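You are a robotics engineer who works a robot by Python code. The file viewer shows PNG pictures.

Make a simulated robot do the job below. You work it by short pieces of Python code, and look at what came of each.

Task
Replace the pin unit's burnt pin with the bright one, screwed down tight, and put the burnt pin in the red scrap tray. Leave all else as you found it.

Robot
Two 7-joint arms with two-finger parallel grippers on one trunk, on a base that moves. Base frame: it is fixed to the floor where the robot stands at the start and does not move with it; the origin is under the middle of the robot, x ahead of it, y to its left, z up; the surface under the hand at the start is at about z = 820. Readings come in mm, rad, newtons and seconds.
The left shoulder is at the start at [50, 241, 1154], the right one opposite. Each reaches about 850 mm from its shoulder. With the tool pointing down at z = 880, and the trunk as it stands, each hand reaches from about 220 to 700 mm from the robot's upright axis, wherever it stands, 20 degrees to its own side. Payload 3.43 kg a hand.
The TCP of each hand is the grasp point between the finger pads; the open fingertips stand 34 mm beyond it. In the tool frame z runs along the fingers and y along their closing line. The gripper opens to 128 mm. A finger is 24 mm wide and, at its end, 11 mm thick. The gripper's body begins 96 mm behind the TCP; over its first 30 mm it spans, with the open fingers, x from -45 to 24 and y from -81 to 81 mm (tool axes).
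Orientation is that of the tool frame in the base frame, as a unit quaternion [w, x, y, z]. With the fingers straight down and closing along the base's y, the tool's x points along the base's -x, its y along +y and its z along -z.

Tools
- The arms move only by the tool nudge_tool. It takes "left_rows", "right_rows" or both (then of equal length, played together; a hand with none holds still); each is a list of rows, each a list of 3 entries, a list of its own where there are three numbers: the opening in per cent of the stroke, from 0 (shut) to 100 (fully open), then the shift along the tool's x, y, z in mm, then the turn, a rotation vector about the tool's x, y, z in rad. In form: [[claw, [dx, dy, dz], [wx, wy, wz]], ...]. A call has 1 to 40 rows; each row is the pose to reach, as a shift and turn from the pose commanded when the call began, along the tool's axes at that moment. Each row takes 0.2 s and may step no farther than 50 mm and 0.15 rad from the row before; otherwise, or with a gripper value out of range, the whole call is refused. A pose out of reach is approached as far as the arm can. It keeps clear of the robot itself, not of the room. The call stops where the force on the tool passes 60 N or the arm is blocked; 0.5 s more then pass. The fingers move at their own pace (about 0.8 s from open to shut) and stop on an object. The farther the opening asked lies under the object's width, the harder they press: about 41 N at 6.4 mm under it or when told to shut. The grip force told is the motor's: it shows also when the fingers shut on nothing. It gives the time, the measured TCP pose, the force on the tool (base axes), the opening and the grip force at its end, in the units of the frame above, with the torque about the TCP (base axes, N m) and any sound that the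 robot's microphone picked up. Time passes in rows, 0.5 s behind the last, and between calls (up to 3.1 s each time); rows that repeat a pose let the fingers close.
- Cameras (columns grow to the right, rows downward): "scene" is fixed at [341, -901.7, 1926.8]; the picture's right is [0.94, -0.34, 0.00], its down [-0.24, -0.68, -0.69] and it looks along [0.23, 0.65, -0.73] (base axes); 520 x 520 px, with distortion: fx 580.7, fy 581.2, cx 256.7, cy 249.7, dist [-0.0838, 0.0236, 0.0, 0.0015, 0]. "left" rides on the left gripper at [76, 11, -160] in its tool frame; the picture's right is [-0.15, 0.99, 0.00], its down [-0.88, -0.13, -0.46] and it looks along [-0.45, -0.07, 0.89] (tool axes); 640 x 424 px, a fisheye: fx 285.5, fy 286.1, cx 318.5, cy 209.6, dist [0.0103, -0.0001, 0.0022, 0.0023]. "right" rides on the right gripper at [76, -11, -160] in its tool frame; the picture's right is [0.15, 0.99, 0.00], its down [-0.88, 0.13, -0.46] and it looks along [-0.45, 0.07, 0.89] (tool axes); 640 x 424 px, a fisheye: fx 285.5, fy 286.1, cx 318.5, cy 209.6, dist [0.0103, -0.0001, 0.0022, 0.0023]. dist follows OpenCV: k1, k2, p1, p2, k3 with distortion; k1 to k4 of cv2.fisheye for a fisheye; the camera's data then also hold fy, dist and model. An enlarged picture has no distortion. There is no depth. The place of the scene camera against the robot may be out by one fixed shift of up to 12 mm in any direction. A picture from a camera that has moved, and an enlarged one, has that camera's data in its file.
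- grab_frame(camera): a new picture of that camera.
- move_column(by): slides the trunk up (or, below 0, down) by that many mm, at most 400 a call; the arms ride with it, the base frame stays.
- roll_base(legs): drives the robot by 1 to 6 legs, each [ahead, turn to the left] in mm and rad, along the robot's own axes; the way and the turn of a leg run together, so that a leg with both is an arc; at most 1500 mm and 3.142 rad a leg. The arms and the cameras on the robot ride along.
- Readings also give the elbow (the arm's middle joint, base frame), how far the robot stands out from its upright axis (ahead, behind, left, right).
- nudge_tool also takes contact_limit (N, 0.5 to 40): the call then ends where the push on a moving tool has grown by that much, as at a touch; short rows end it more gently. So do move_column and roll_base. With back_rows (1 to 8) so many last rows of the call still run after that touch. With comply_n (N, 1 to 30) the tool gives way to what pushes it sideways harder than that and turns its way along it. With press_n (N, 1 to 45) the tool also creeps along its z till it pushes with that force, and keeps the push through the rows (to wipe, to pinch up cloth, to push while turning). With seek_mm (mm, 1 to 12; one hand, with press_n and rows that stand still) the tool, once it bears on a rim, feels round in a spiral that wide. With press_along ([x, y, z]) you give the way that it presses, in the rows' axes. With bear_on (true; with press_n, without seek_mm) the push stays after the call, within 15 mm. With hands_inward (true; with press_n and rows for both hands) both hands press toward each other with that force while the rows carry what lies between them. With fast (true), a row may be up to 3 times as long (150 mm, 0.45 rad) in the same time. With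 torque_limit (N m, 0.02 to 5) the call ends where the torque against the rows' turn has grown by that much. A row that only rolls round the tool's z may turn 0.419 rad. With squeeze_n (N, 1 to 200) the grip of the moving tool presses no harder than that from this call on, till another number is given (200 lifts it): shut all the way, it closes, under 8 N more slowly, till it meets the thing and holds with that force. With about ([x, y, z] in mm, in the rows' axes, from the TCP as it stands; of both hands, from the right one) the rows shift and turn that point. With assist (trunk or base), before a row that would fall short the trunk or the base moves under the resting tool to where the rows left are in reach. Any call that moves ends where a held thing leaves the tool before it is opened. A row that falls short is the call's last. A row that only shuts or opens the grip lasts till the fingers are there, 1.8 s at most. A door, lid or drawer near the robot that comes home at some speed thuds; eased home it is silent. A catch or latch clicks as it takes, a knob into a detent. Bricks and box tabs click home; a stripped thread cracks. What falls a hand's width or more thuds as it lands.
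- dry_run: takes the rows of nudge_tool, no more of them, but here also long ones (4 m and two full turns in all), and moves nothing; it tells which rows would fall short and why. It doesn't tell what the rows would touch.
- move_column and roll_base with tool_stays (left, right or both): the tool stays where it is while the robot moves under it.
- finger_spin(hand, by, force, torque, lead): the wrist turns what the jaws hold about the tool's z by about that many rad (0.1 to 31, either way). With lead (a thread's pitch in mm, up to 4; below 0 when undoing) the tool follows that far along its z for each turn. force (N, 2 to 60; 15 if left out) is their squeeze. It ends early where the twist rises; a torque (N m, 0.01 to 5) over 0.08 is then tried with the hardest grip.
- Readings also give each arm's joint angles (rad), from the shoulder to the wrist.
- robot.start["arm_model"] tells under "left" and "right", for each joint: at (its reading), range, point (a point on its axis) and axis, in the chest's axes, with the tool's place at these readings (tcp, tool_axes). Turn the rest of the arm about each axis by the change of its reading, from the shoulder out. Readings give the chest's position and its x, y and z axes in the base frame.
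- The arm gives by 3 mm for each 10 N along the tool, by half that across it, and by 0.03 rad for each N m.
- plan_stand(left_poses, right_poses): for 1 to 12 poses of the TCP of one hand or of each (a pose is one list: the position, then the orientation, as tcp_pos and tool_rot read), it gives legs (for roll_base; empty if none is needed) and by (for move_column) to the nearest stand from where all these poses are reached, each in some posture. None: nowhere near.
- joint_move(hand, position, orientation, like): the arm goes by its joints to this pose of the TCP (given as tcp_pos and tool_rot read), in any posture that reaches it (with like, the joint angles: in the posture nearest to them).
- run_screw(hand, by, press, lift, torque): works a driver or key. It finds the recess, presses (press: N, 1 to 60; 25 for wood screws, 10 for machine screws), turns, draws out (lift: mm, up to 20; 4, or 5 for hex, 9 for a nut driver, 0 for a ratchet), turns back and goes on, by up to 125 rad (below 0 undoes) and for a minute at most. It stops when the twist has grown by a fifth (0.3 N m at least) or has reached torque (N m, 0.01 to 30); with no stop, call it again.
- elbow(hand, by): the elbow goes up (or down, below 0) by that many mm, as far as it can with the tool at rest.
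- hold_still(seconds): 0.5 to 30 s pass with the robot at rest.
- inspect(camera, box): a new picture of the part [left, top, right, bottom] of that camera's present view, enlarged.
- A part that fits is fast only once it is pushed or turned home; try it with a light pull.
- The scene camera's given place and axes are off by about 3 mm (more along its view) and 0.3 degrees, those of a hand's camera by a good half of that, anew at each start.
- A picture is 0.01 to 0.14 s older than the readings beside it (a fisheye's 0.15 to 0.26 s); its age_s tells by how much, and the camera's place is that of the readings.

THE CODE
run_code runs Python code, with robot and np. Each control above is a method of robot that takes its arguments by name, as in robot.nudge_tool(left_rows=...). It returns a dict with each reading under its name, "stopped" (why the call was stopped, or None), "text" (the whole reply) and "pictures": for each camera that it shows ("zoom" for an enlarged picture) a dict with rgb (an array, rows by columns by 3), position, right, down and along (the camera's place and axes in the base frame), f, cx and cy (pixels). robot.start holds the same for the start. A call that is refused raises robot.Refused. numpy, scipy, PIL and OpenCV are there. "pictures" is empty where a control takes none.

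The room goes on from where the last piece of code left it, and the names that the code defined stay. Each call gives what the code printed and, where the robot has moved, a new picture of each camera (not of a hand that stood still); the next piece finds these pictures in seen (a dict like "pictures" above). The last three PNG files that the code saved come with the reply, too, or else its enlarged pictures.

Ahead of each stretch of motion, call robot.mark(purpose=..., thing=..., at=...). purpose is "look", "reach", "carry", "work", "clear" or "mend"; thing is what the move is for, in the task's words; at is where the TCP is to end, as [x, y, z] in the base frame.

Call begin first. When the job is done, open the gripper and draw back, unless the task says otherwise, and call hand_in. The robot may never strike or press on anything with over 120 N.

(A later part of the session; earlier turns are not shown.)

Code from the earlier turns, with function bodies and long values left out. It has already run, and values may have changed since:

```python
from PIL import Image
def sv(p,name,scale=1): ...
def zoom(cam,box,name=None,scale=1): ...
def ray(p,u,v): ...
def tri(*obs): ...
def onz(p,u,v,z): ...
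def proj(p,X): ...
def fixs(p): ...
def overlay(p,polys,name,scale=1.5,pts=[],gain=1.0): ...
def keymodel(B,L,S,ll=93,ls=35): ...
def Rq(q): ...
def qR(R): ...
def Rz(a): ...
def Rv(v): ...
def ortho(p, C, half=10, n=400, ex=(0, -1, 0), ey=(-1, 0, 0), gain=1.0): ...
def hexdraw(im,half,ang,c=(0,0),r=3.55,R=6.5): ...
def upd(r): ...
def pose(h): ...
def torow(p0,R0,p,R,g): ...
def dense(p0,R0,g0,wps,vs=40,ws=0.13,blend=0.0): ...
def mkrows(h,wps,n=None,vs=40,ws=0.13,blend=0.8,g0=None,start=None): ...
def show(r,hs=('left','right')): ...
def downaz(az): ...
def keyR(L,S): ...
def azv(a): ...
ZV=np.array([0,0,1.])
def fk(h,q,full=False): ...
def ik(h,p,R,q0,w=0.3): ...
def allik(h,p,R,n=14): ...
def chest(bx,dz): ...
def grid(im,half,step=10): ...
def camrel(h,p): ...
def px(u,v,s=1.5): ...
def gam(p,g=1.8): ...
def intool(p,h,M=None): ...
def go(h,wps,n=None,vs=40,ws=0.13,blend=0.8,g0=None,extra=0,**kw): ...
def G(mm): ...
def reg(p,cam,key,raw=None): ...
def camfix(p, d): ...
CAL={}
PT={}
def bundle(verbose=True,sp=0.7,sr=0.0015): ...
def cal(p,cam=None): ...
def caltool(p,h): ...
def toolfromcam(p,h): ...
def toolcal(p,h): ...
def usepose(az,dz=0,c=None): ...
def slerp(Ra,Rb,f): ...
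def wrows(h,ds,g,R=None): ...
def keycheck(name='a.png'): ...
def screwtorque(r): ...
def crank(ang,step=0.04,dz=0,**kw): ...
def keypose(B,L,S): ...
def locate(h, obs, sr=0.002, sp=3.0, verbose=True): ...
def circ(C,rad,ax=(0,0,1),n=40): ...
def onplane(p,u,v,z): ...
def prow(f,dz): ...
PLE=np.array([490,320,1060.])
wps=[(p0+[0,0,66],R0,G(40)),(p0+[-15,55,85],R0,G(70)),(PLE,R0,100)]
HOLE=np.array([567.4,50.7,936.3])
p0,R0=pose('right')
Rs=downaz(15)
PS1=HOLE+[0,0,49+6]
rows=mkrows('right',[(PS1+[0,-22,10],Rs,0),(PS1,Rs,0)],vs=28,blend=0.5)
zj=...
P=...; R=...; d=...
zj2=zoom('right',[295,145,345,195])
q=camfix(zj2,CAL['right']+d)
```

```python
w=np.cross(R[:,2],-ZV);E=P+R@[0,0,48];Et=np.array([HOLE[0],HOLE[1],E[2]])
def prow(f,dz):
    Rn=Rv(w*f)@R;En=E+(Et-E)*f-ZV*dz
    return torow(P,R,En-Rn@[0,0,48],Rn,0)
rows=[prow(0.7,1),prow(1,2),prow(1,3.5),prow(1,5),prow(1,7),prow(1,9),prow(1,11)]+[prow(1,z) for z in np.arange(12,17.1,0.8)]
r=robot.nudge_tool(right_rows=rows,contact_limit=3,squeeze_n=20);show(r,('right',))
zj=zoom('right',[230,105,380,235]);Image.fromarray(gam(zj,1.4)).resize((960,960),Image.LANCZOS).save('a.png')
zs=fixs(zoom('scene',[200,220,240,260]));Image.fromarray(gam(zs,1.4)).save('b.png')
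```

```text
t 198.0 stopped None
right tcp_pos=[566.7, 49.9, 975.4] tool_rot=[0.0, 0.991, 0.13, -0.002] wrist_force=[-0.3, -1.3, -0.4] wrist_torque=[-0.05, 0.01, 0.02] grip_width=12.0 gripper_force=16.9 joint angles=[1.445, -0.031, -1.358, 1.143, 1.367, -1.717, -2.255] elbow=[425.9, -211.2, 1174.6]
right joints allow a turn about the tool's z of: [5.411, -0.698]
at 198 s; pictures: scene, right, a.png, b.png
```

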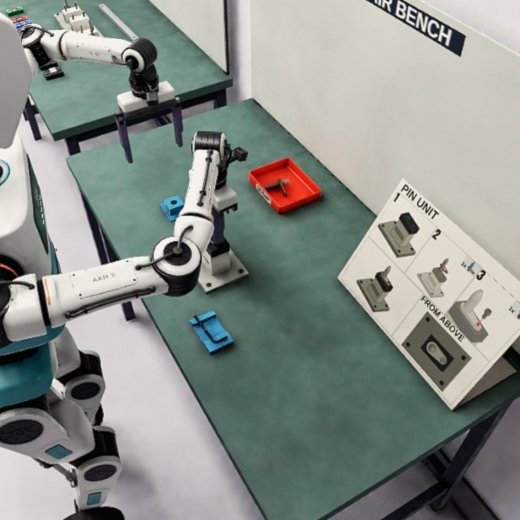

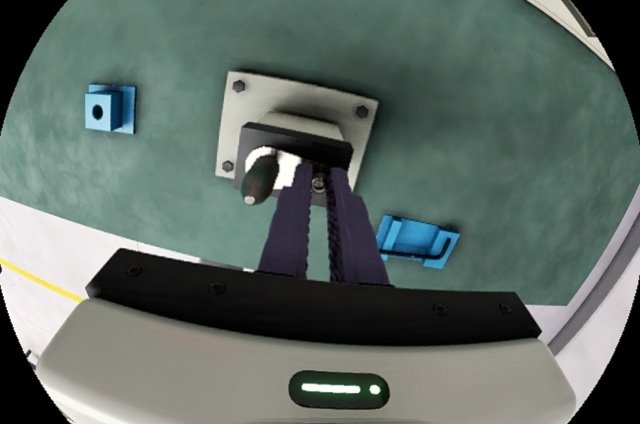

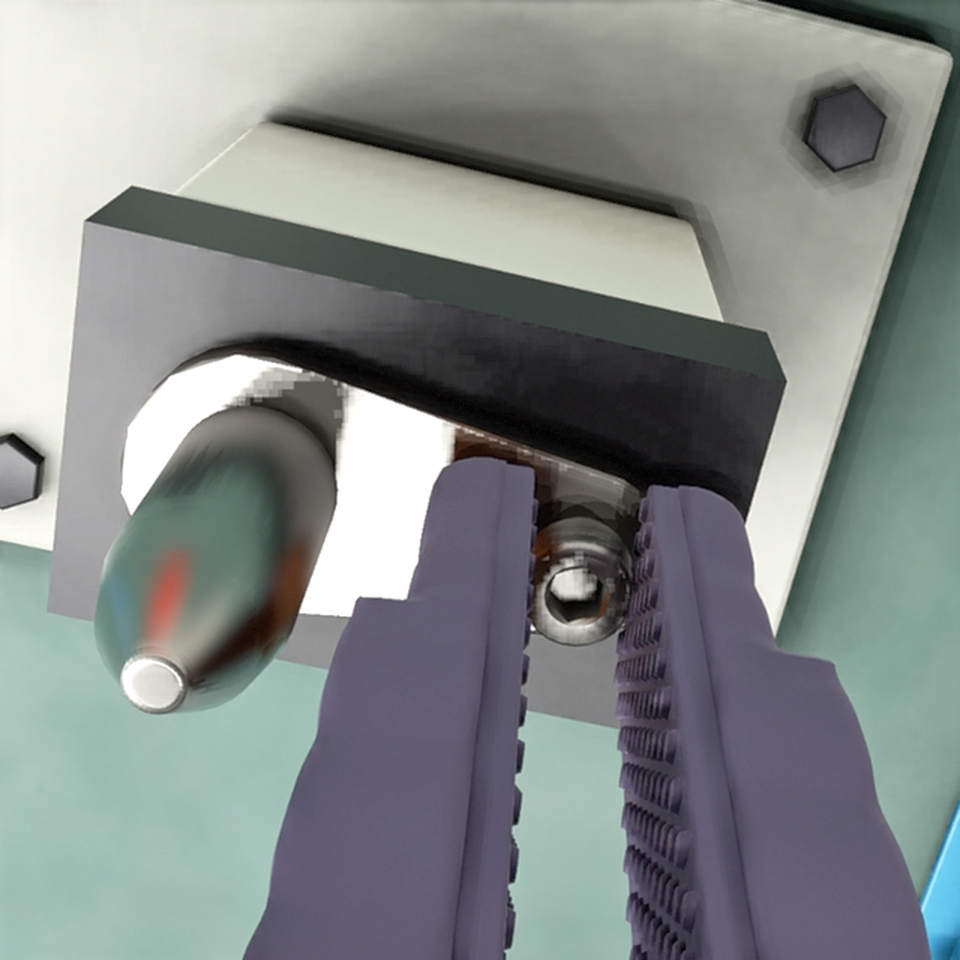

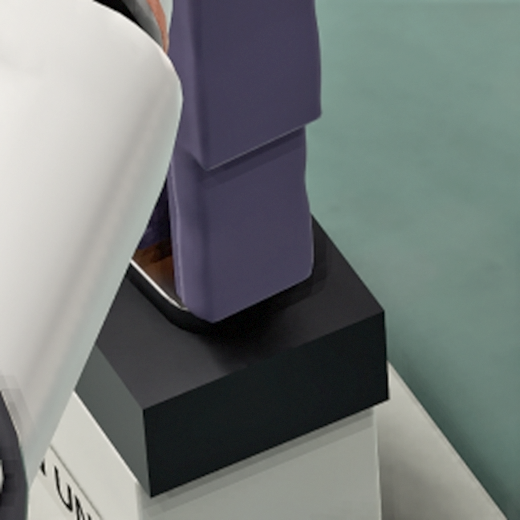

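```python
P,R,d=locate('right',[(zj,*px(85,221),PT['b+y+x']),(zj,*px(787,381),PT['b-y+x']),(zj,*px(47,610),PT['b+y-x']),(zj,*px(154,683),PT['oldtip'])],sp=2)
print('hole in tool',R.T@(HOLE-P),'tool z',R[:,2])
zj3=zoom('right',[295,145,345,195])
overlay(caltool(zj3,'right'),[circ([0,0,27],6.5),circ([0,0,27],3.75),circ(R.T@(HOLE-P),5.5)],'a.png',gain=1.8)
Image.fromarray(np.hstack([gam(zj2,1.8),gam(zj3,1.8)])).save('b.png')
```

```text
located [567.4   50.97 975.44] read [566.7  49.9 975.4] res [ 0.6 -0.3 -0.1 -0.2  0.4 -0.1 -0.7  0.4] d [ 2.043e-01 -6.852e-01 -4.317e-01  5.000e-04  8.000e-04  5.000e-04]
hole in tool [1.59384090e-02 2.27936862e-01 3.91421831e+01] tool z [-0.00178612 -0.00147421 -0.99999732]
at 198 s; pictures: a.png, b.png
```

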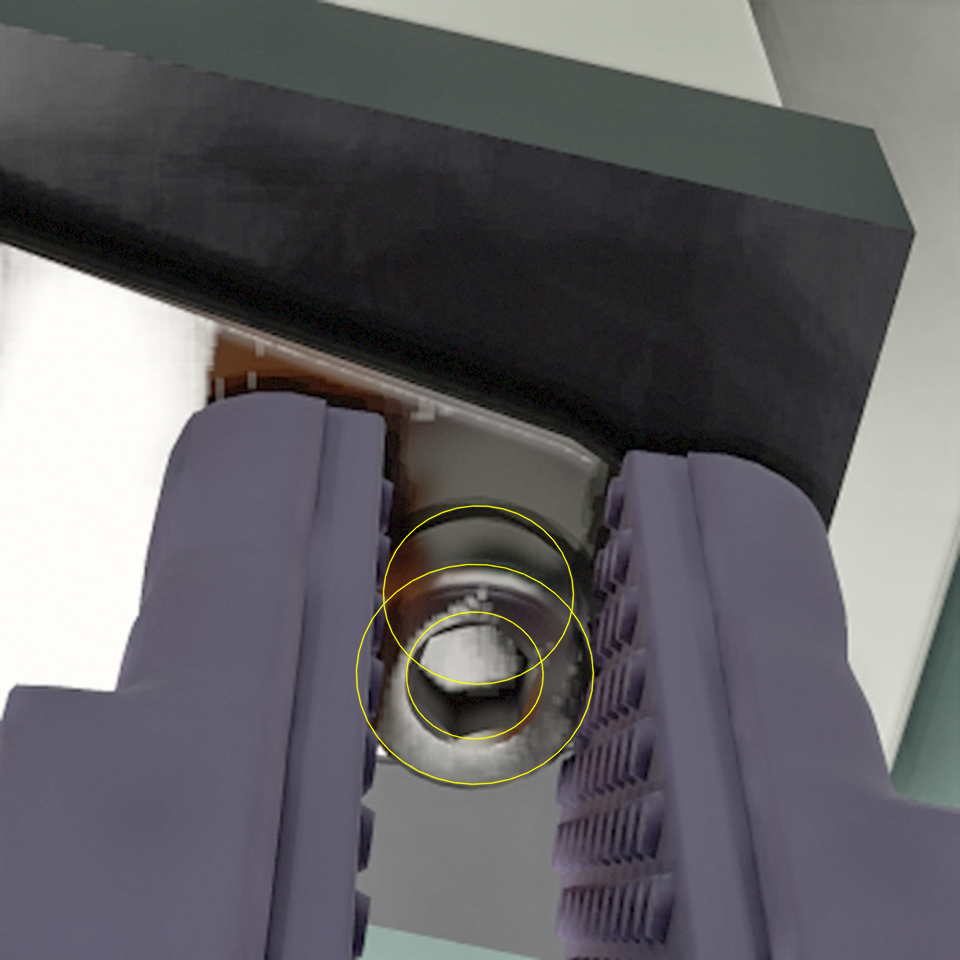

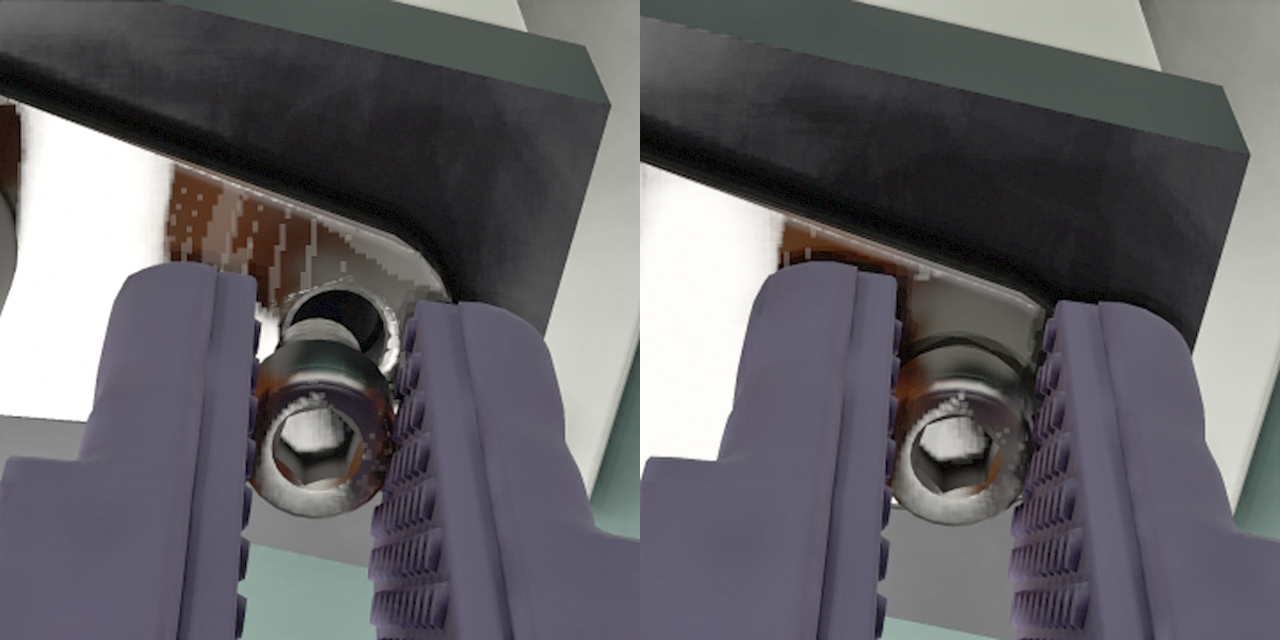

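```python
robot.mark(purpose='work',thing='screw',at=(HOLE+[0,0,35]).round().tolist())
angs=np.r_[0,0,0,0.1,np.arange(0.35,5.0,0.35),5.0]
rows=[[0,[0,0,0],[0,0,float(a)]] for a in angs]
print(robot.dry_run(right_rows=rows)['text'])
r=robot.nudge_tool(right_rows=rows,press_n=3,torque_limit=0.2,squeeze_n=20);show(r,('right',))
zj=zoom('right',[230,105,410,255]);Image.fromarray(gam(zj,1.4)).resize((960,960),Image.LANCZOS).save('a.png')
zj3=zoom('right',[295,145,345,195])
overlay(caltool(zj3,'right'),[circ([0,0,27],6.5),circ([0,0,27],3.75)],'b.png',gain=1.8)
```

```text
every row is in reach
t 202.3 stopped None
right tcp_pos=[566.5, 50.1, 974.4] tool_rot=[0.002, 0.716, 0.698, -0.002] wrist_force=[-0.3, -0.5, 1.5] wrist_torque=[0.01, 0.04, -0.02] grip_width=11.9 gripper_force=17.3 joint angles=[1.133, -0.194, -0.827, 1.143, 0.747, -2.032, 2.559] elbow=[397.0, -164.2, 1090.2]
right joints allow a turn about the tool's z of: [0.349, -5.76]
at 202 s; pictures: scene, right, a.png, b.png
```

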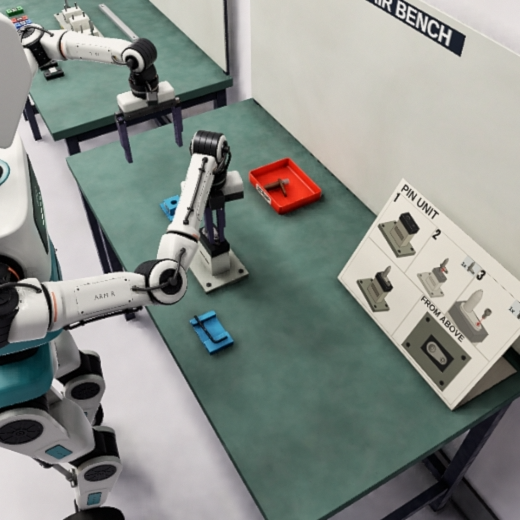

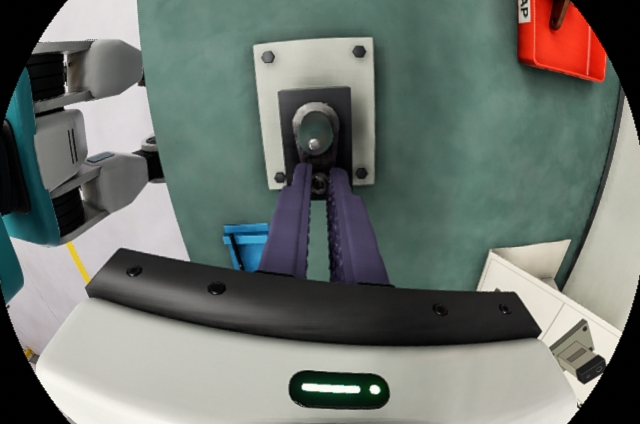

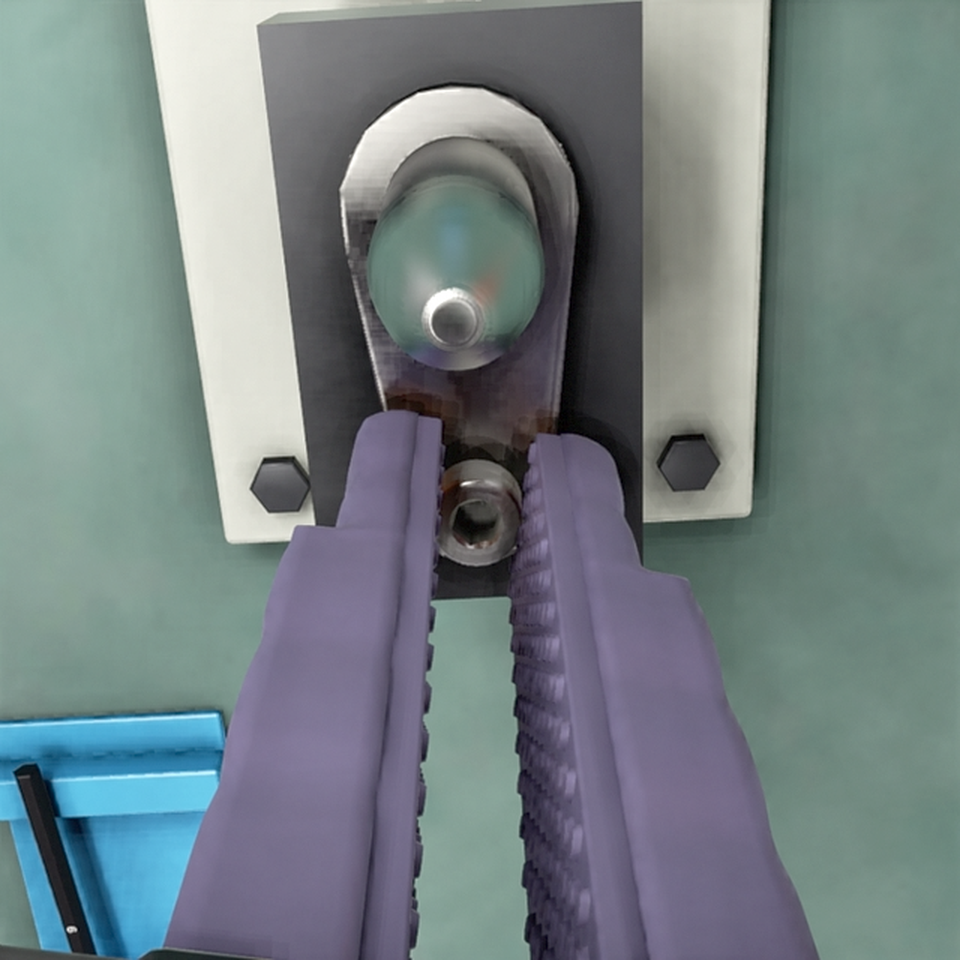

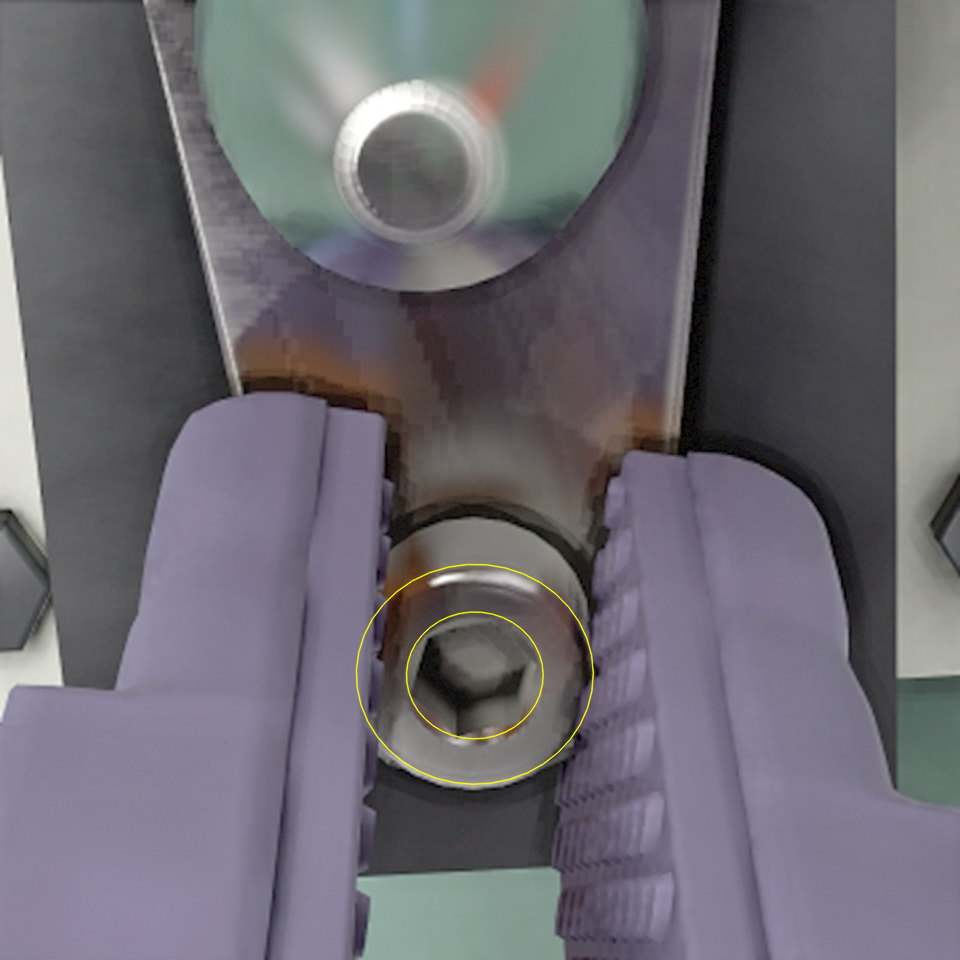

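```python
P,R,d=locate('right',[(zj,*px(258,25),PT['b+y-x']),(zj,*px(642,2),PT['b+y+x']),(zj,*px(453,320),PT['oldtip'])],sp=2)
print('hole in tool',R.T@(HOLE-P),'tool z',R[:,2])
def ease(total,step=0.41):
    n=int(np.ceil(abs(total)/step+1.5));x=np.arange(1,n+1);e=1.5;v=abs(total)/(n-e)
    s=np.where(x<e,v*x*x/(2*e),np.where(x>n-e,abs(total)-v*(n-x)**2/(2*e),v*(x-e/2)));return np.sign(total)*s
def backroll(a,dx=0,dy=0):
    s=ease(-a);rows=[[G(20),[0,0,0],[0,0,0]]]*3+[[G(20),[dx*x/-a,dy*x/-a,0],[0,0,float(x)]] for x in s]
    rows+=[rows[-1]]+[[0,rows[-1][1],rows[-1][2]]]
    r=robot.nudge_tool(right_rows=rows,squeeze_n=20);show(r,('right',));return r
def stroke(a,tl=0.15):
    rows=[[0,[0,0,float(x*1.25/2/np.pi)],[0,0,float(x)]] for x in ease(a,0.36)]
    r=robot.nudge_tool(right_rows=rows,torque_limit=tl,squeeze_n=20);show(r,('right',));return r
r=backroll(5.0)
zj=zoom('right',[230,105,380,235]);Image.fromarray(gam(zj,1.4)).resize((960,960),Image.LANCZOS).save('a.png')
zj3=zoom('right',[295,145,345,195])
overlay(caltool(zj3,'right'),[circ([0,0,27],6.5),circ([0,0,27],3.75)],'b.png',gain=1.8)
```

```text
located [567.34  50.61 973.84] read [566.5  50.1 974.4] res [-0.   0.2 -0.1 -0.1  0.1 -0.1] d [ 5.162e-01 -6.603e-01  4.215e-01 -1.000e-04  0.000e+00 -2.000e-04]
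hole in tool [ 0.29609323  0.07435859 37.53855729] tool z [-7.10742005e-04 -5.54730590e-03 -9.99984361e-01]
t 207.9 stopped None
right tcp_pos=[568.0, 50.3, 973.1] tool_rot=[0.003, 0.991, 0.133, -0.003] wrist_force=[0.6, -0.1, -0.6] wrist_torque=[-0.01, -0.01, 0.02] grip_width=12.0 gripper_force=16.4 joint angles=[1.466, -0.031, -1.396, 1.134, 1.401, -1.695, -2.262] elbow=[428.0, -210.6, 1178.0]
right joints allow a turn about the tool's z of: [5.411, -0.698]
at 208 s; pictures: scene, right, a.png, b.png
```

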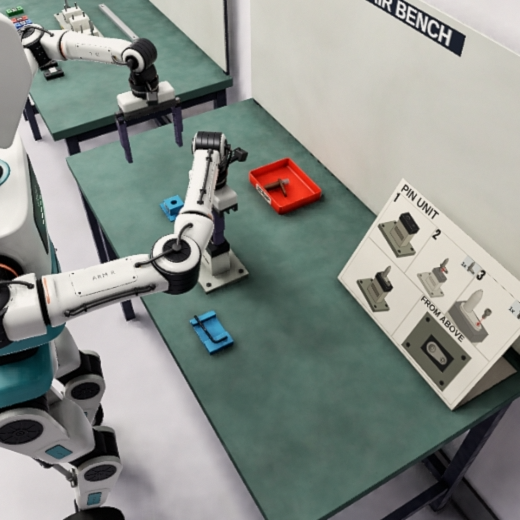

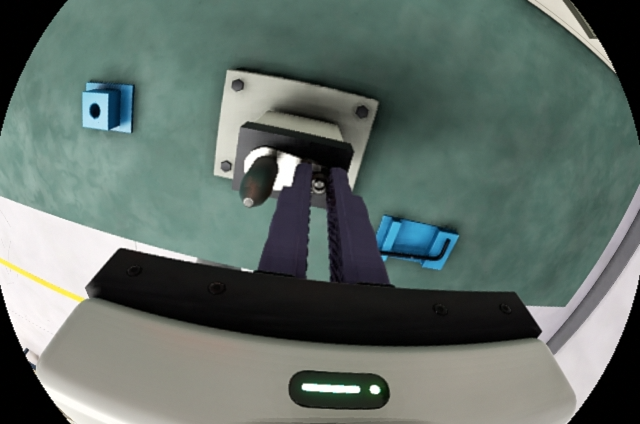

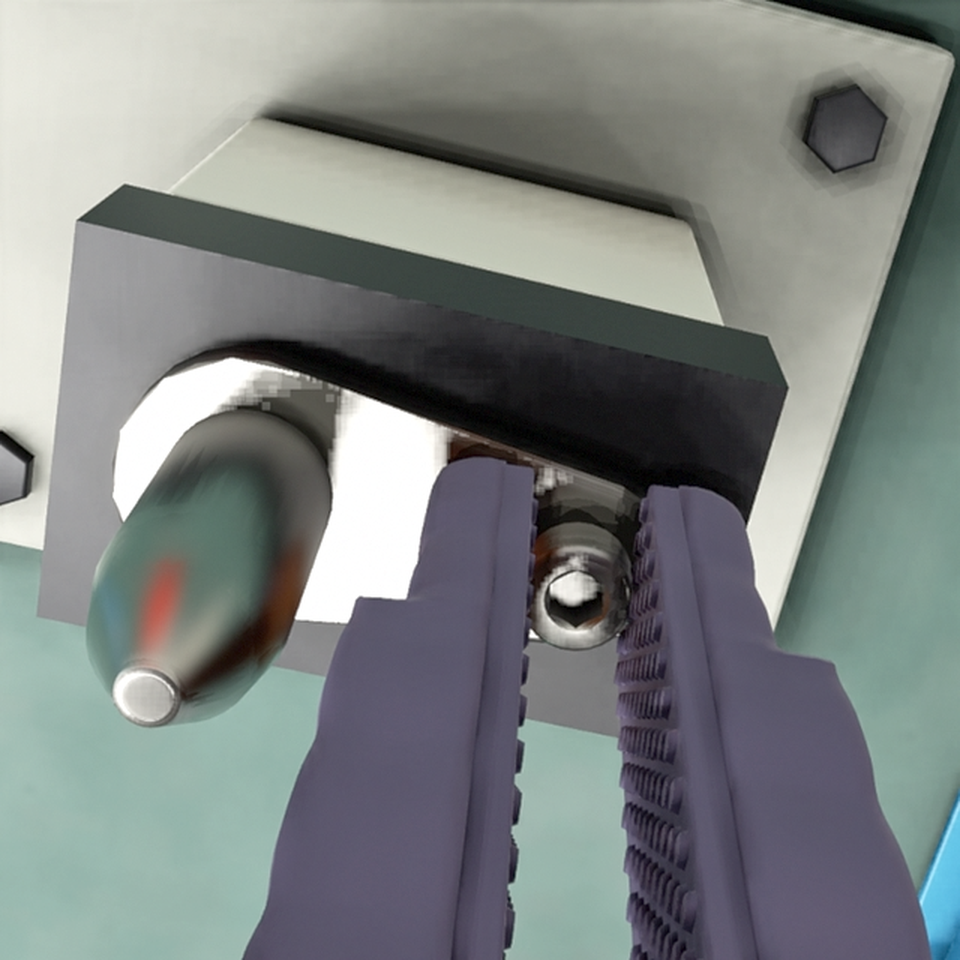

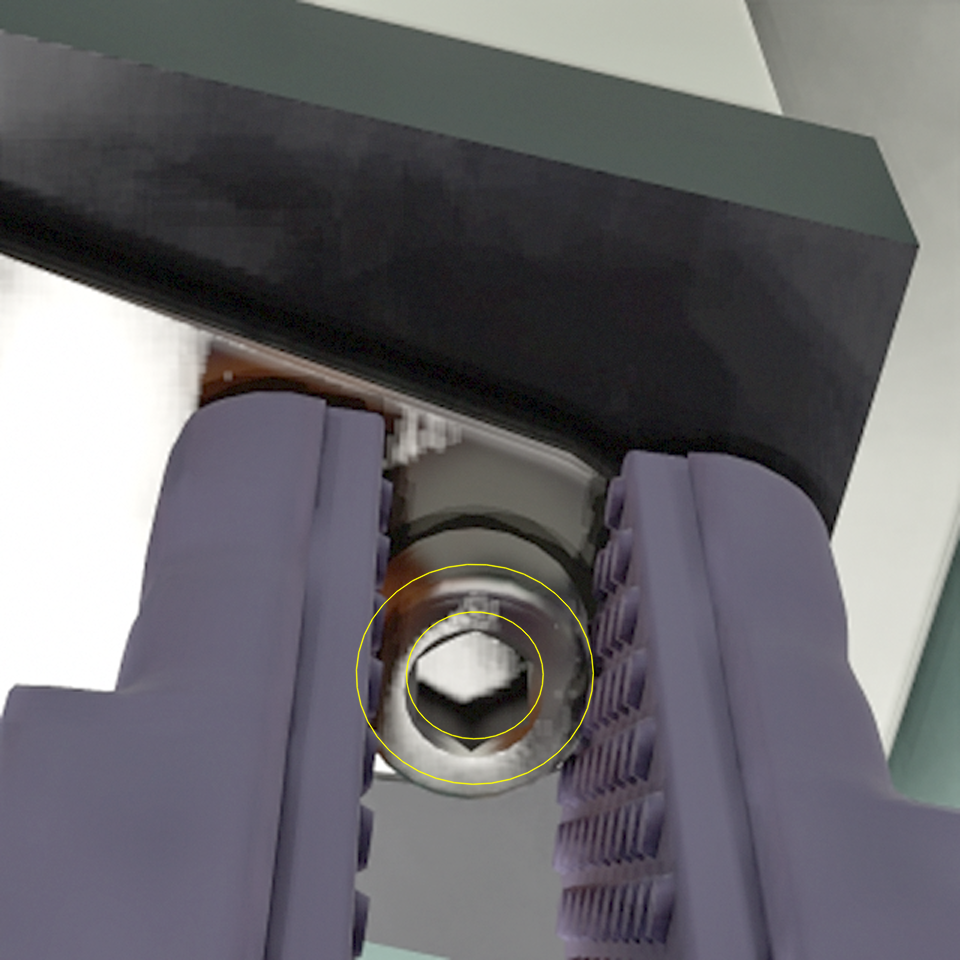

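```python
def backroll(a,dz=0):
    s=ease(-a);rows=[[G(20),[0,0,0],[0,0,0]]]*2+[[G(20),[0,0,dz*x/-a],[0,0,float(x)]] for x in s]
    rows+=[[0,rows[-1][1],rows[-1][2]]]
    r=robot.nudge_tool(right_rows=rows,squeeze_n=20);show(r,('right',));return r
def headheight(z,c1,c2,c3,c4,hc):
    P,R,d=locate('right',[(z,*px(*c1),PT['b+y+x']),(z,*px(*c2),PT['b-y+x']),(z,*px(*c3),PT['b+y-x']),(z,*px(*c4),PT['oldtip'])],sp=2)
    o,dd=ray(camfix(z,CAL['right']+d),*px(*hc));t=((HOLE-o)[:2]@dd[:2])/(dd[:2]@dd[:2]);print('head top',(o+t*dd).round(2),'hole in tool',(R.T@(HOLE-P)).round(2))
headheight(zj,(76,221),(790,387),(37,617),(146,697),(578,598))
r=stroke(5.0)
if not r['stopped']:
    r=backroll(5.0,-1.0);r=stroke(5.0)
if not r['stopped']:
    r=backroll(5.0,-1.0)
zj=zoom('right',[230,105,380,235]);Image.fromarray(gam(zj,1.4)).resize((960,960),Image.LANCZOS).save('a.png')
```

```text
located [567.25  50.92 972.01] read [568.   50.3 973.1] res [ 0.9 -0.2 -0.2  0.3 -0.  -0.8 -0.6  0.5] d [-5.350e-01 -8.990e-02  9.987e-01  4.000e-04  3.000e-04  1.300e-03]
head top [567.38  50.74 947.27] hole in tool [ 0.27  0.06 35.71]
t 211.5 stopped None
right tcp_pos=[567.4, 51.1, 972.2] tool_rot=[0.001, 0.716, 0.698, -0.001] wrist_force=[-2.0, -0.2, -0.2] wrist_torque=[0.04, 0.12, -0.04] grip_width=12.0 gripper_force=16.7 joint angles=[1.323, -0.07, -1.168, 1.143, 1.159, -1.838, 2.705] elbow=[421.0, -199.2, 1135.9]
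right joints allow a turn about the tool's z of: [0.349, -5.76]
t 216.6 stopped None
right tcp_pos=[568.3, 50.4, 974.1] tool_rot=[0.003, 0.991, 0.131, -0.001] wrist_force=[1.0, 0.8, -0.2] wrist_torque=[0.01, -0.01, 0.0] grip_width=12.2 gripper_force=15.2 joint angles=[1.499, -0.026, -1.449, 1.136, 1.454, -1.658, -2.251] elbow=[429.6, -212.3, 1189.5]
right joints allow a turn about the tool's z of: [5.411, -0.698]
t 220.2 stopped None
right tcp_pos=[567.8, 52.1, 973.9] tool_rot=[0.0, 0.716, 0.698, -0.003] wrist_force=[-2.9, 0.7, 0.2] wrist_torque=[0.04, 0.04, -0.02] grip_width=12.2 gripper_force=19.4 joint angles=[1.332, -0.073, -1.171, 1.134, 1.168, -1.838, 2.704] elbow=[420.5, -203.3, 1138.1]
right joints allow a turn about the tool's z of: [0.349, -5.76]
t 225.5 stopped None
right tcp_pos=[567.6, 50.4, 972.2] tool_rot=[0.003, 0.991, 0.132, 0.001] wrist_force=[0.6, -1.2, 0.6] wrist_torque=[0.01, 0.0, -0.01] grip_width=12.5 gripper_force=14.3 joint angles=[1.471, -0.023, -1.421, 1.15, 1.412, -1.672, -2.25] elbow=[427.5, -214.9, 1180.5]
right joints allow a turn about the tool's z of: [5.411, -0.698]
at 225 s; pictures: scene, a.png
```

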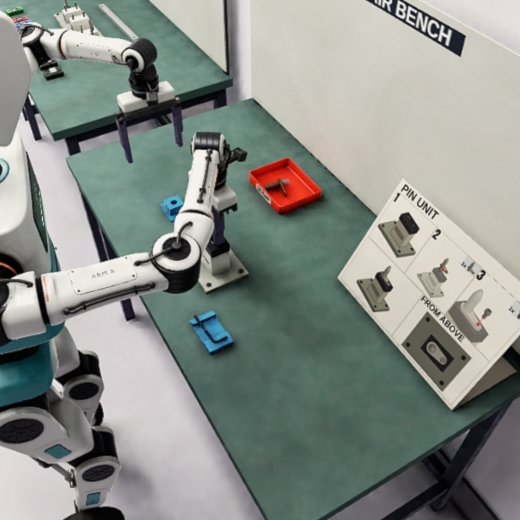

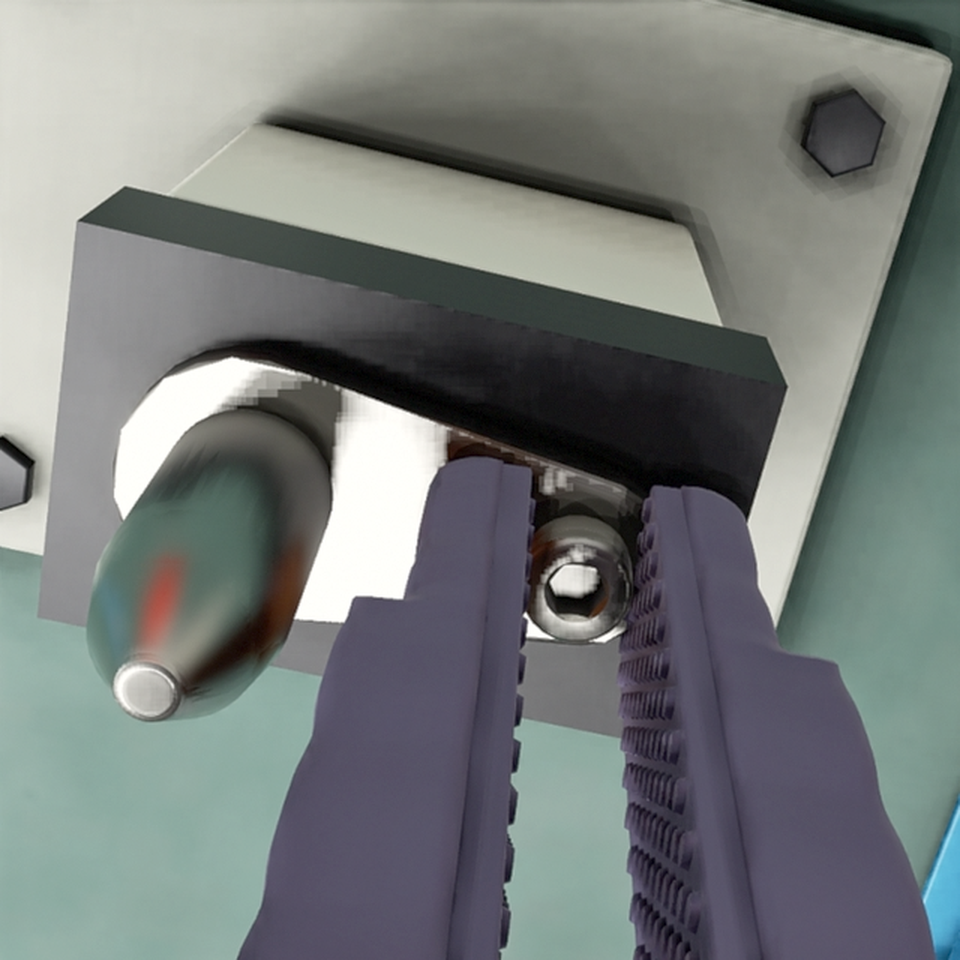

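```python
headheight(zj,(77,222),(788,387),(38,617),(146,690),(576,591))
def stroke(a,tl=0.12,lead=1.25):
    rows=[[0,[0,0,float(x*lead/2/np.pi)],[0,0,float(x)]] for x in ease(a,0.3)]
    r=robot.nudge_tool(right_rows=rows,torque_limit=tl,squeeze_n=20);show(r,('right',));return r
r=stroke(5.0,lead=0.8)
zj=zoom('right',[230,105,410,255]);Image.fromarray(gam(zj,1.4)).resize((960,960),Image.LANCZOS).save('a.png')
```

```text
located [567.12  50.77 972.68] read [567.6  50.4 972.2] res [ 0.9 -0.4 -0.3 -0.1 -0.4 -0.5 -0.1  0.7] d [-8.440e-02 -9.200e-02 -1.979e-01  7.000e-04 -1.000e-04  8.000e-04]
head top [567.34  50.82 945.74] hole in tool [ 0.1  -0.05 36.38]
t 229.7 stopped None
right tcp_pos=[566.4, 50.1, 973.5] tool_rot=[0.002, 0.715, 0.699, -0.003] wrist_force=[0.4, -0.9, -0.7] wrist_torque=[0.0, -0.03, -0.01] grip_width=12.4 gripper_force=19.3 joint angles=[1.3, -0.079, -1.141, 1.143, 1.121, -1.852, 2.693] elbow=[418.8, -198.6, 1137.7]
right joints allow a turn about the tool's z of: [0.349, -5.76]
at 230 s; pictures: scene, right, a.png
```

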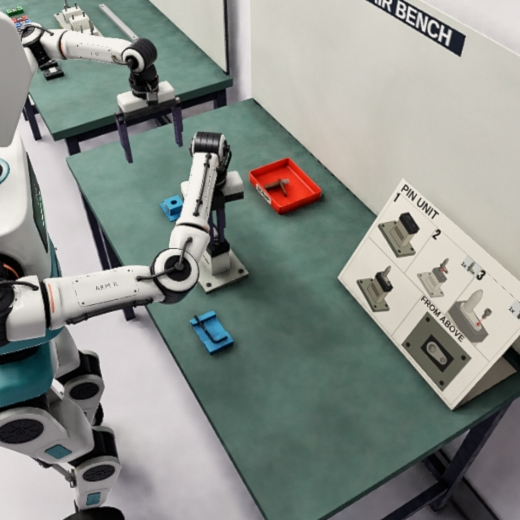

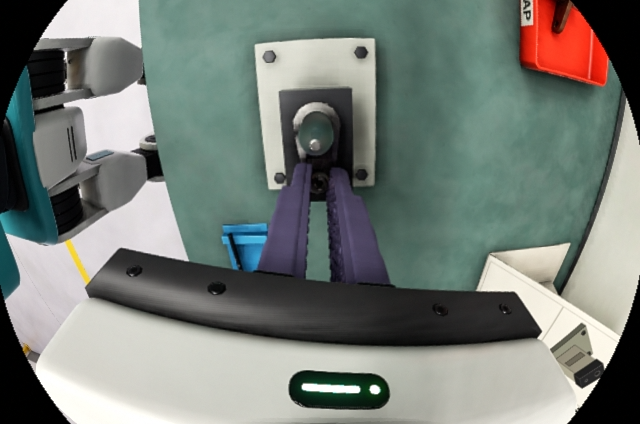

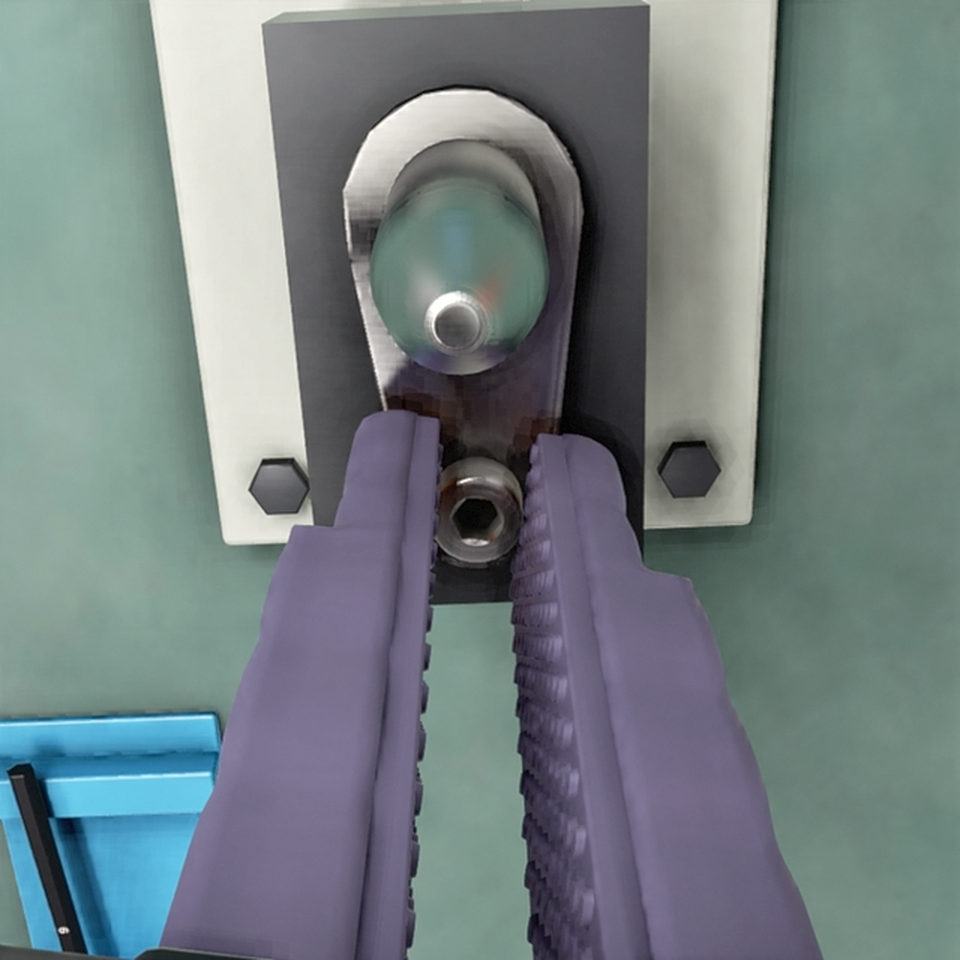

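```python
r=backroll(5.0,0.3)
zj=zoom('right',[230,105,380,235]);Image.fromarray(gam(zj,1.4)).resize((960,960),Image.LANCZOS).save('a.png')
r=stroke(5.0,lead=0.8)
zjb=zoom('right',[230,105,410,255]);Image.fromarray(gam(zjb,1.4)).resize((960,960),Image.LANCZOS).save('b.png')
```

```text
t 235.0 stopped None
right tcp_pos=[568.4, 50.5, 972.5] tool_rot=[0.005, 0.992, 0.13, -0.002] wrist_force=[-0.7, 0.8, -0.5] wrist_torque=[0.03, -0.03, -0.02] grip_width=12.2 gripper_force=15.8 joint angles=[1.501, -0.028, -1.452, 1.134, 1.454, -1.658, -2.248] elbow=[431.1, -214.0, 1185.2]
right joints allow a turn about the tool's z of: [5.411, -0.698]
t 239.3 stopped None
right tcp_pos=[566.5, 49.9, 971.5] tool_rot=[0.001, 0.716, 0.699, -0.002] wrist_force=[-2.0, -2.3, 0.5] wrist_torque=[0.02, 0.04, 0.06] grip_width=12.0 gripper_force=18.7 joint angles=[1.34, -0.059, -1.201, 1.147, 1.194, -1.815, 2.712] elbow=[421.7, -203.9, 1143.7]
right joints allow a turn about the tool's z of: [0.349, -5.76]
at 239 s; pictures: scene, a.png, b.png
```

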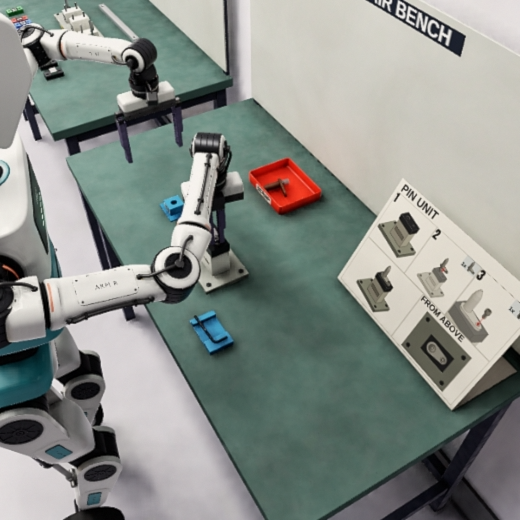

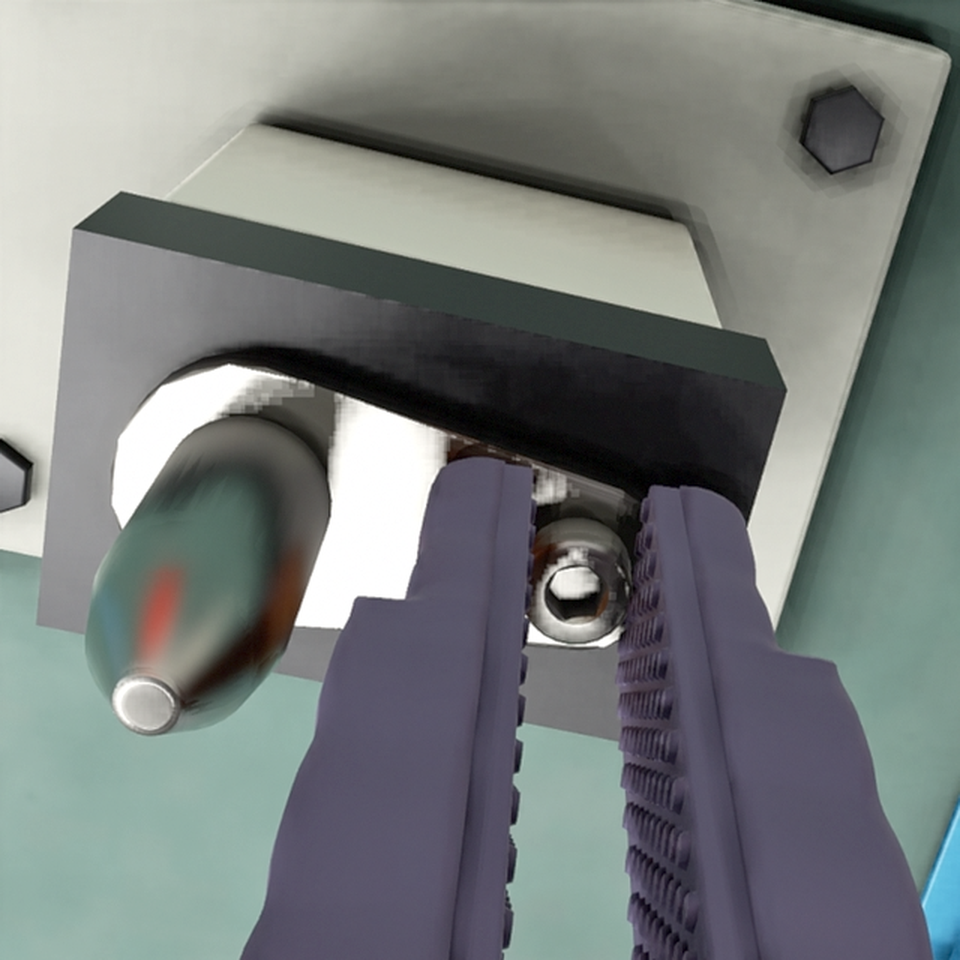

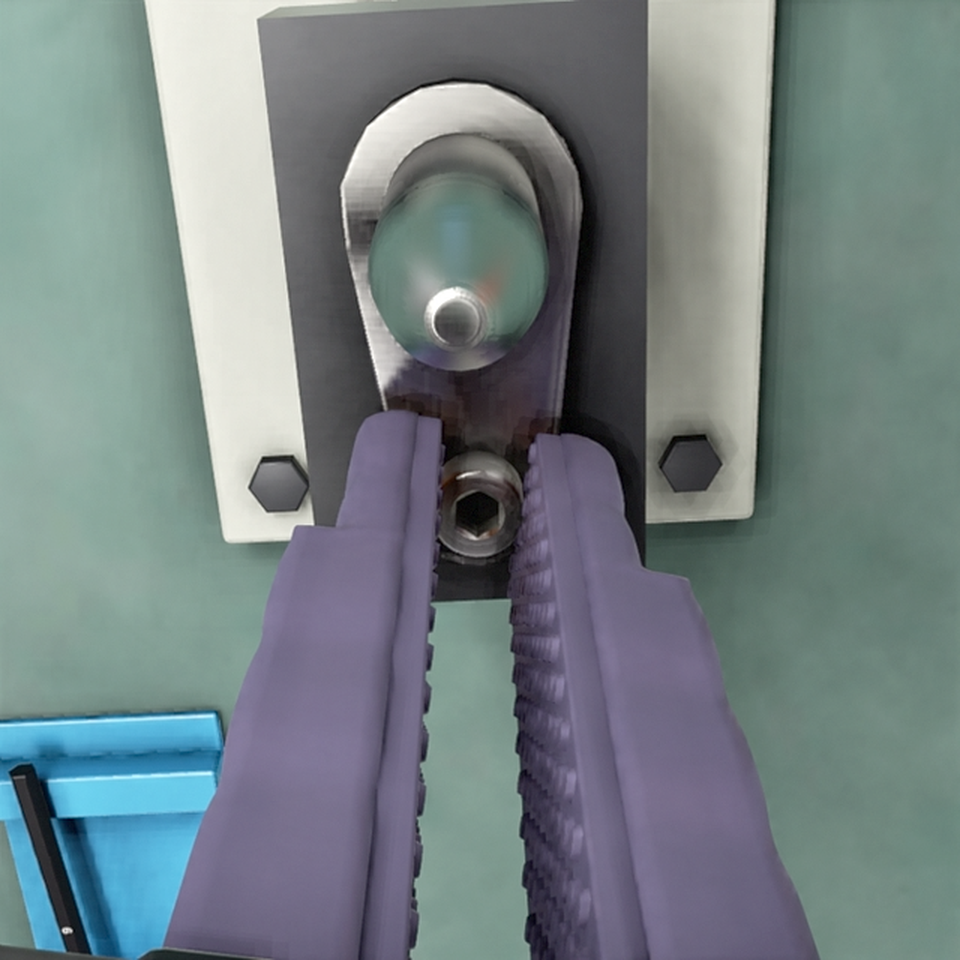

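```python
headheight(zj,(73,229),(787,390),(37,625),(146,704),(577,592))
P,R,d=locate('right',[(zjb,*px(258,19),PT['b+y-x']),(zjb,*px(456,317),PT['oldtip'])],sp=1.5)
o,dd=ray(camfix(zjb,CAL['right']+d),*px(478,514));t=((HOLE-o)[:2]@dd[:2])/(dd[:2]@dd[:2]);print('head top',(o+t*dd).round(2),'hole in tool',(R.T@(HOLE-P)).round(2))
zs=fixs(zoom('scene',[200,220,240,260]));Image.fromarray(gam(zs,1.6)).resize((900,900),Image.LANCZOS).save('b.png')
```

```text
located [567.69  51.06 972.04] read [566.5  49.9 971.5] res [ 0.8 -0.1 -0.2 -0.1 -0.3 -1.  -0.3  0.8] d [ 1.784e-01 -7.840e-01 -2.400e-02  1.000e-03  1.000e-04  1.000e-03]
head top [567.4   50.69 944.41] hole in tool [-0.24 -0.05 35.75]
located [567.15  49.61 970.9 ] read [566.5  49.9 971.5] res [ 0.   0.2  0.2 -0. ] d [ 1.8989e+00  1.0207e+00  5.5180e-01 -4.0000e-04  5.0000e-04  0.0000e+00]
head top [567.11  50.66 943.99] hole in tool [ 1.21  0.3  34.6 ]
at 239 s; pictures: b.png
```

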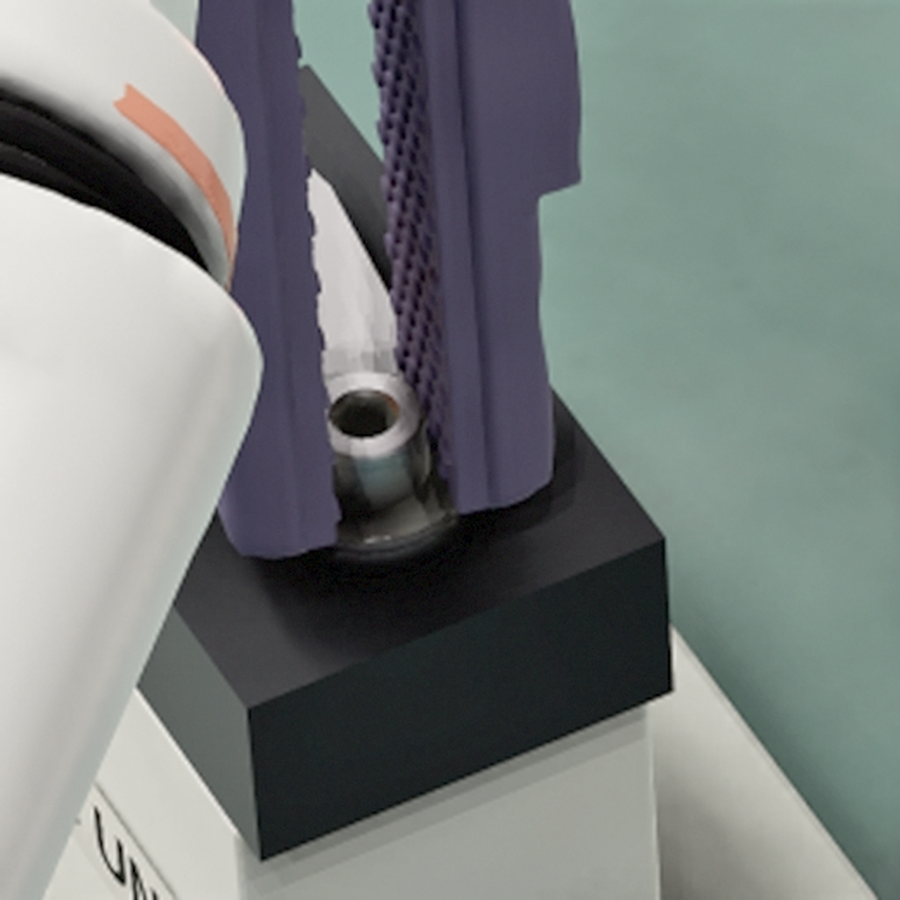

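```python
a=4.0;s=ease(-a)
rows=[[G(20),[0,0,0],[0,0,0]]]*2+[[G(20),[0.8*x/-a,0.2*x/-a,-0.6*x/-a],[0,0,float(x)]] for x in s];rows+=[[0,rows[-1][1],rows[-1][2]]]
r=robot.nudge_tool(right_rows=rows,squeeze_n=200);show(r,('right',))
def hexview(name,az0=None):
    z=zoom('right',[300,162,340,202]);p,R=toolfromcam(z,'right');c=caltool(z,'right')
    ex=R.T@np.array([0,-1,0.]);ey=R.T@np.array([-1,0,0.]);im=ortho(c,[0,0,27.5],9,480,ex,ey,1.6);return im
h1=hexview('')
rows=[[0,[0,0,0],[0,0,float(x)]] for x in ease(3.0,0.15)]
r=robot.nudge_tool(right_rows=rows,torque_limit=0.2);show(r,('right',))
h2=hexview('');Image.fromarray(np.hstack([h1,h2])).save('a.png')
```

```text
t 243.7 stopped None
right tcp_pos=[567.2, 51.4, 972.2] tool_rot=[0.005, 0.933, -0.359, 0.001] wrist_force=[-2.1, -2.5, 0.5] wrist_torque=[0.0, -0.02, 0.02] grip_width=12.0 gripper_force=41.6 joint angles=[1.468, -0.031, -1.405, 1.138, 1.403, -1.689, -1.255] elbow=[428.1, -215.4, 1181.2]
right joints allow a turn about the tool's z of: [4.363, -1.745]
t 249.1 stopped stopped in row 15 (right hand): the torque grew by the amount asked; the commanded pose is now the measured one
right tcp_pos=[568.4, 51.7, 972.7] tool_rot=[-0.002, -0.29, 0.957, -0.003] wrist_force=[-0.4, -0.1, 1.0] wrist_torque=[-0.05, 0.02, -0.1] grip_width=10.8 gripper_force=41.3 joint angles=[1.438, -0.04, -1.34, 1.134, 1.347, -1.731, 0.552] elbow=[426.1, -208.4, 1166.1]
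right joints allow a turn about the tool's z of: [2.618, -3.491] | stopped in row 15 (right hand): the torque grew by the amount asked; the commanded pose is now the measured one
at 249 s; pictures: scene, right, a.png
```

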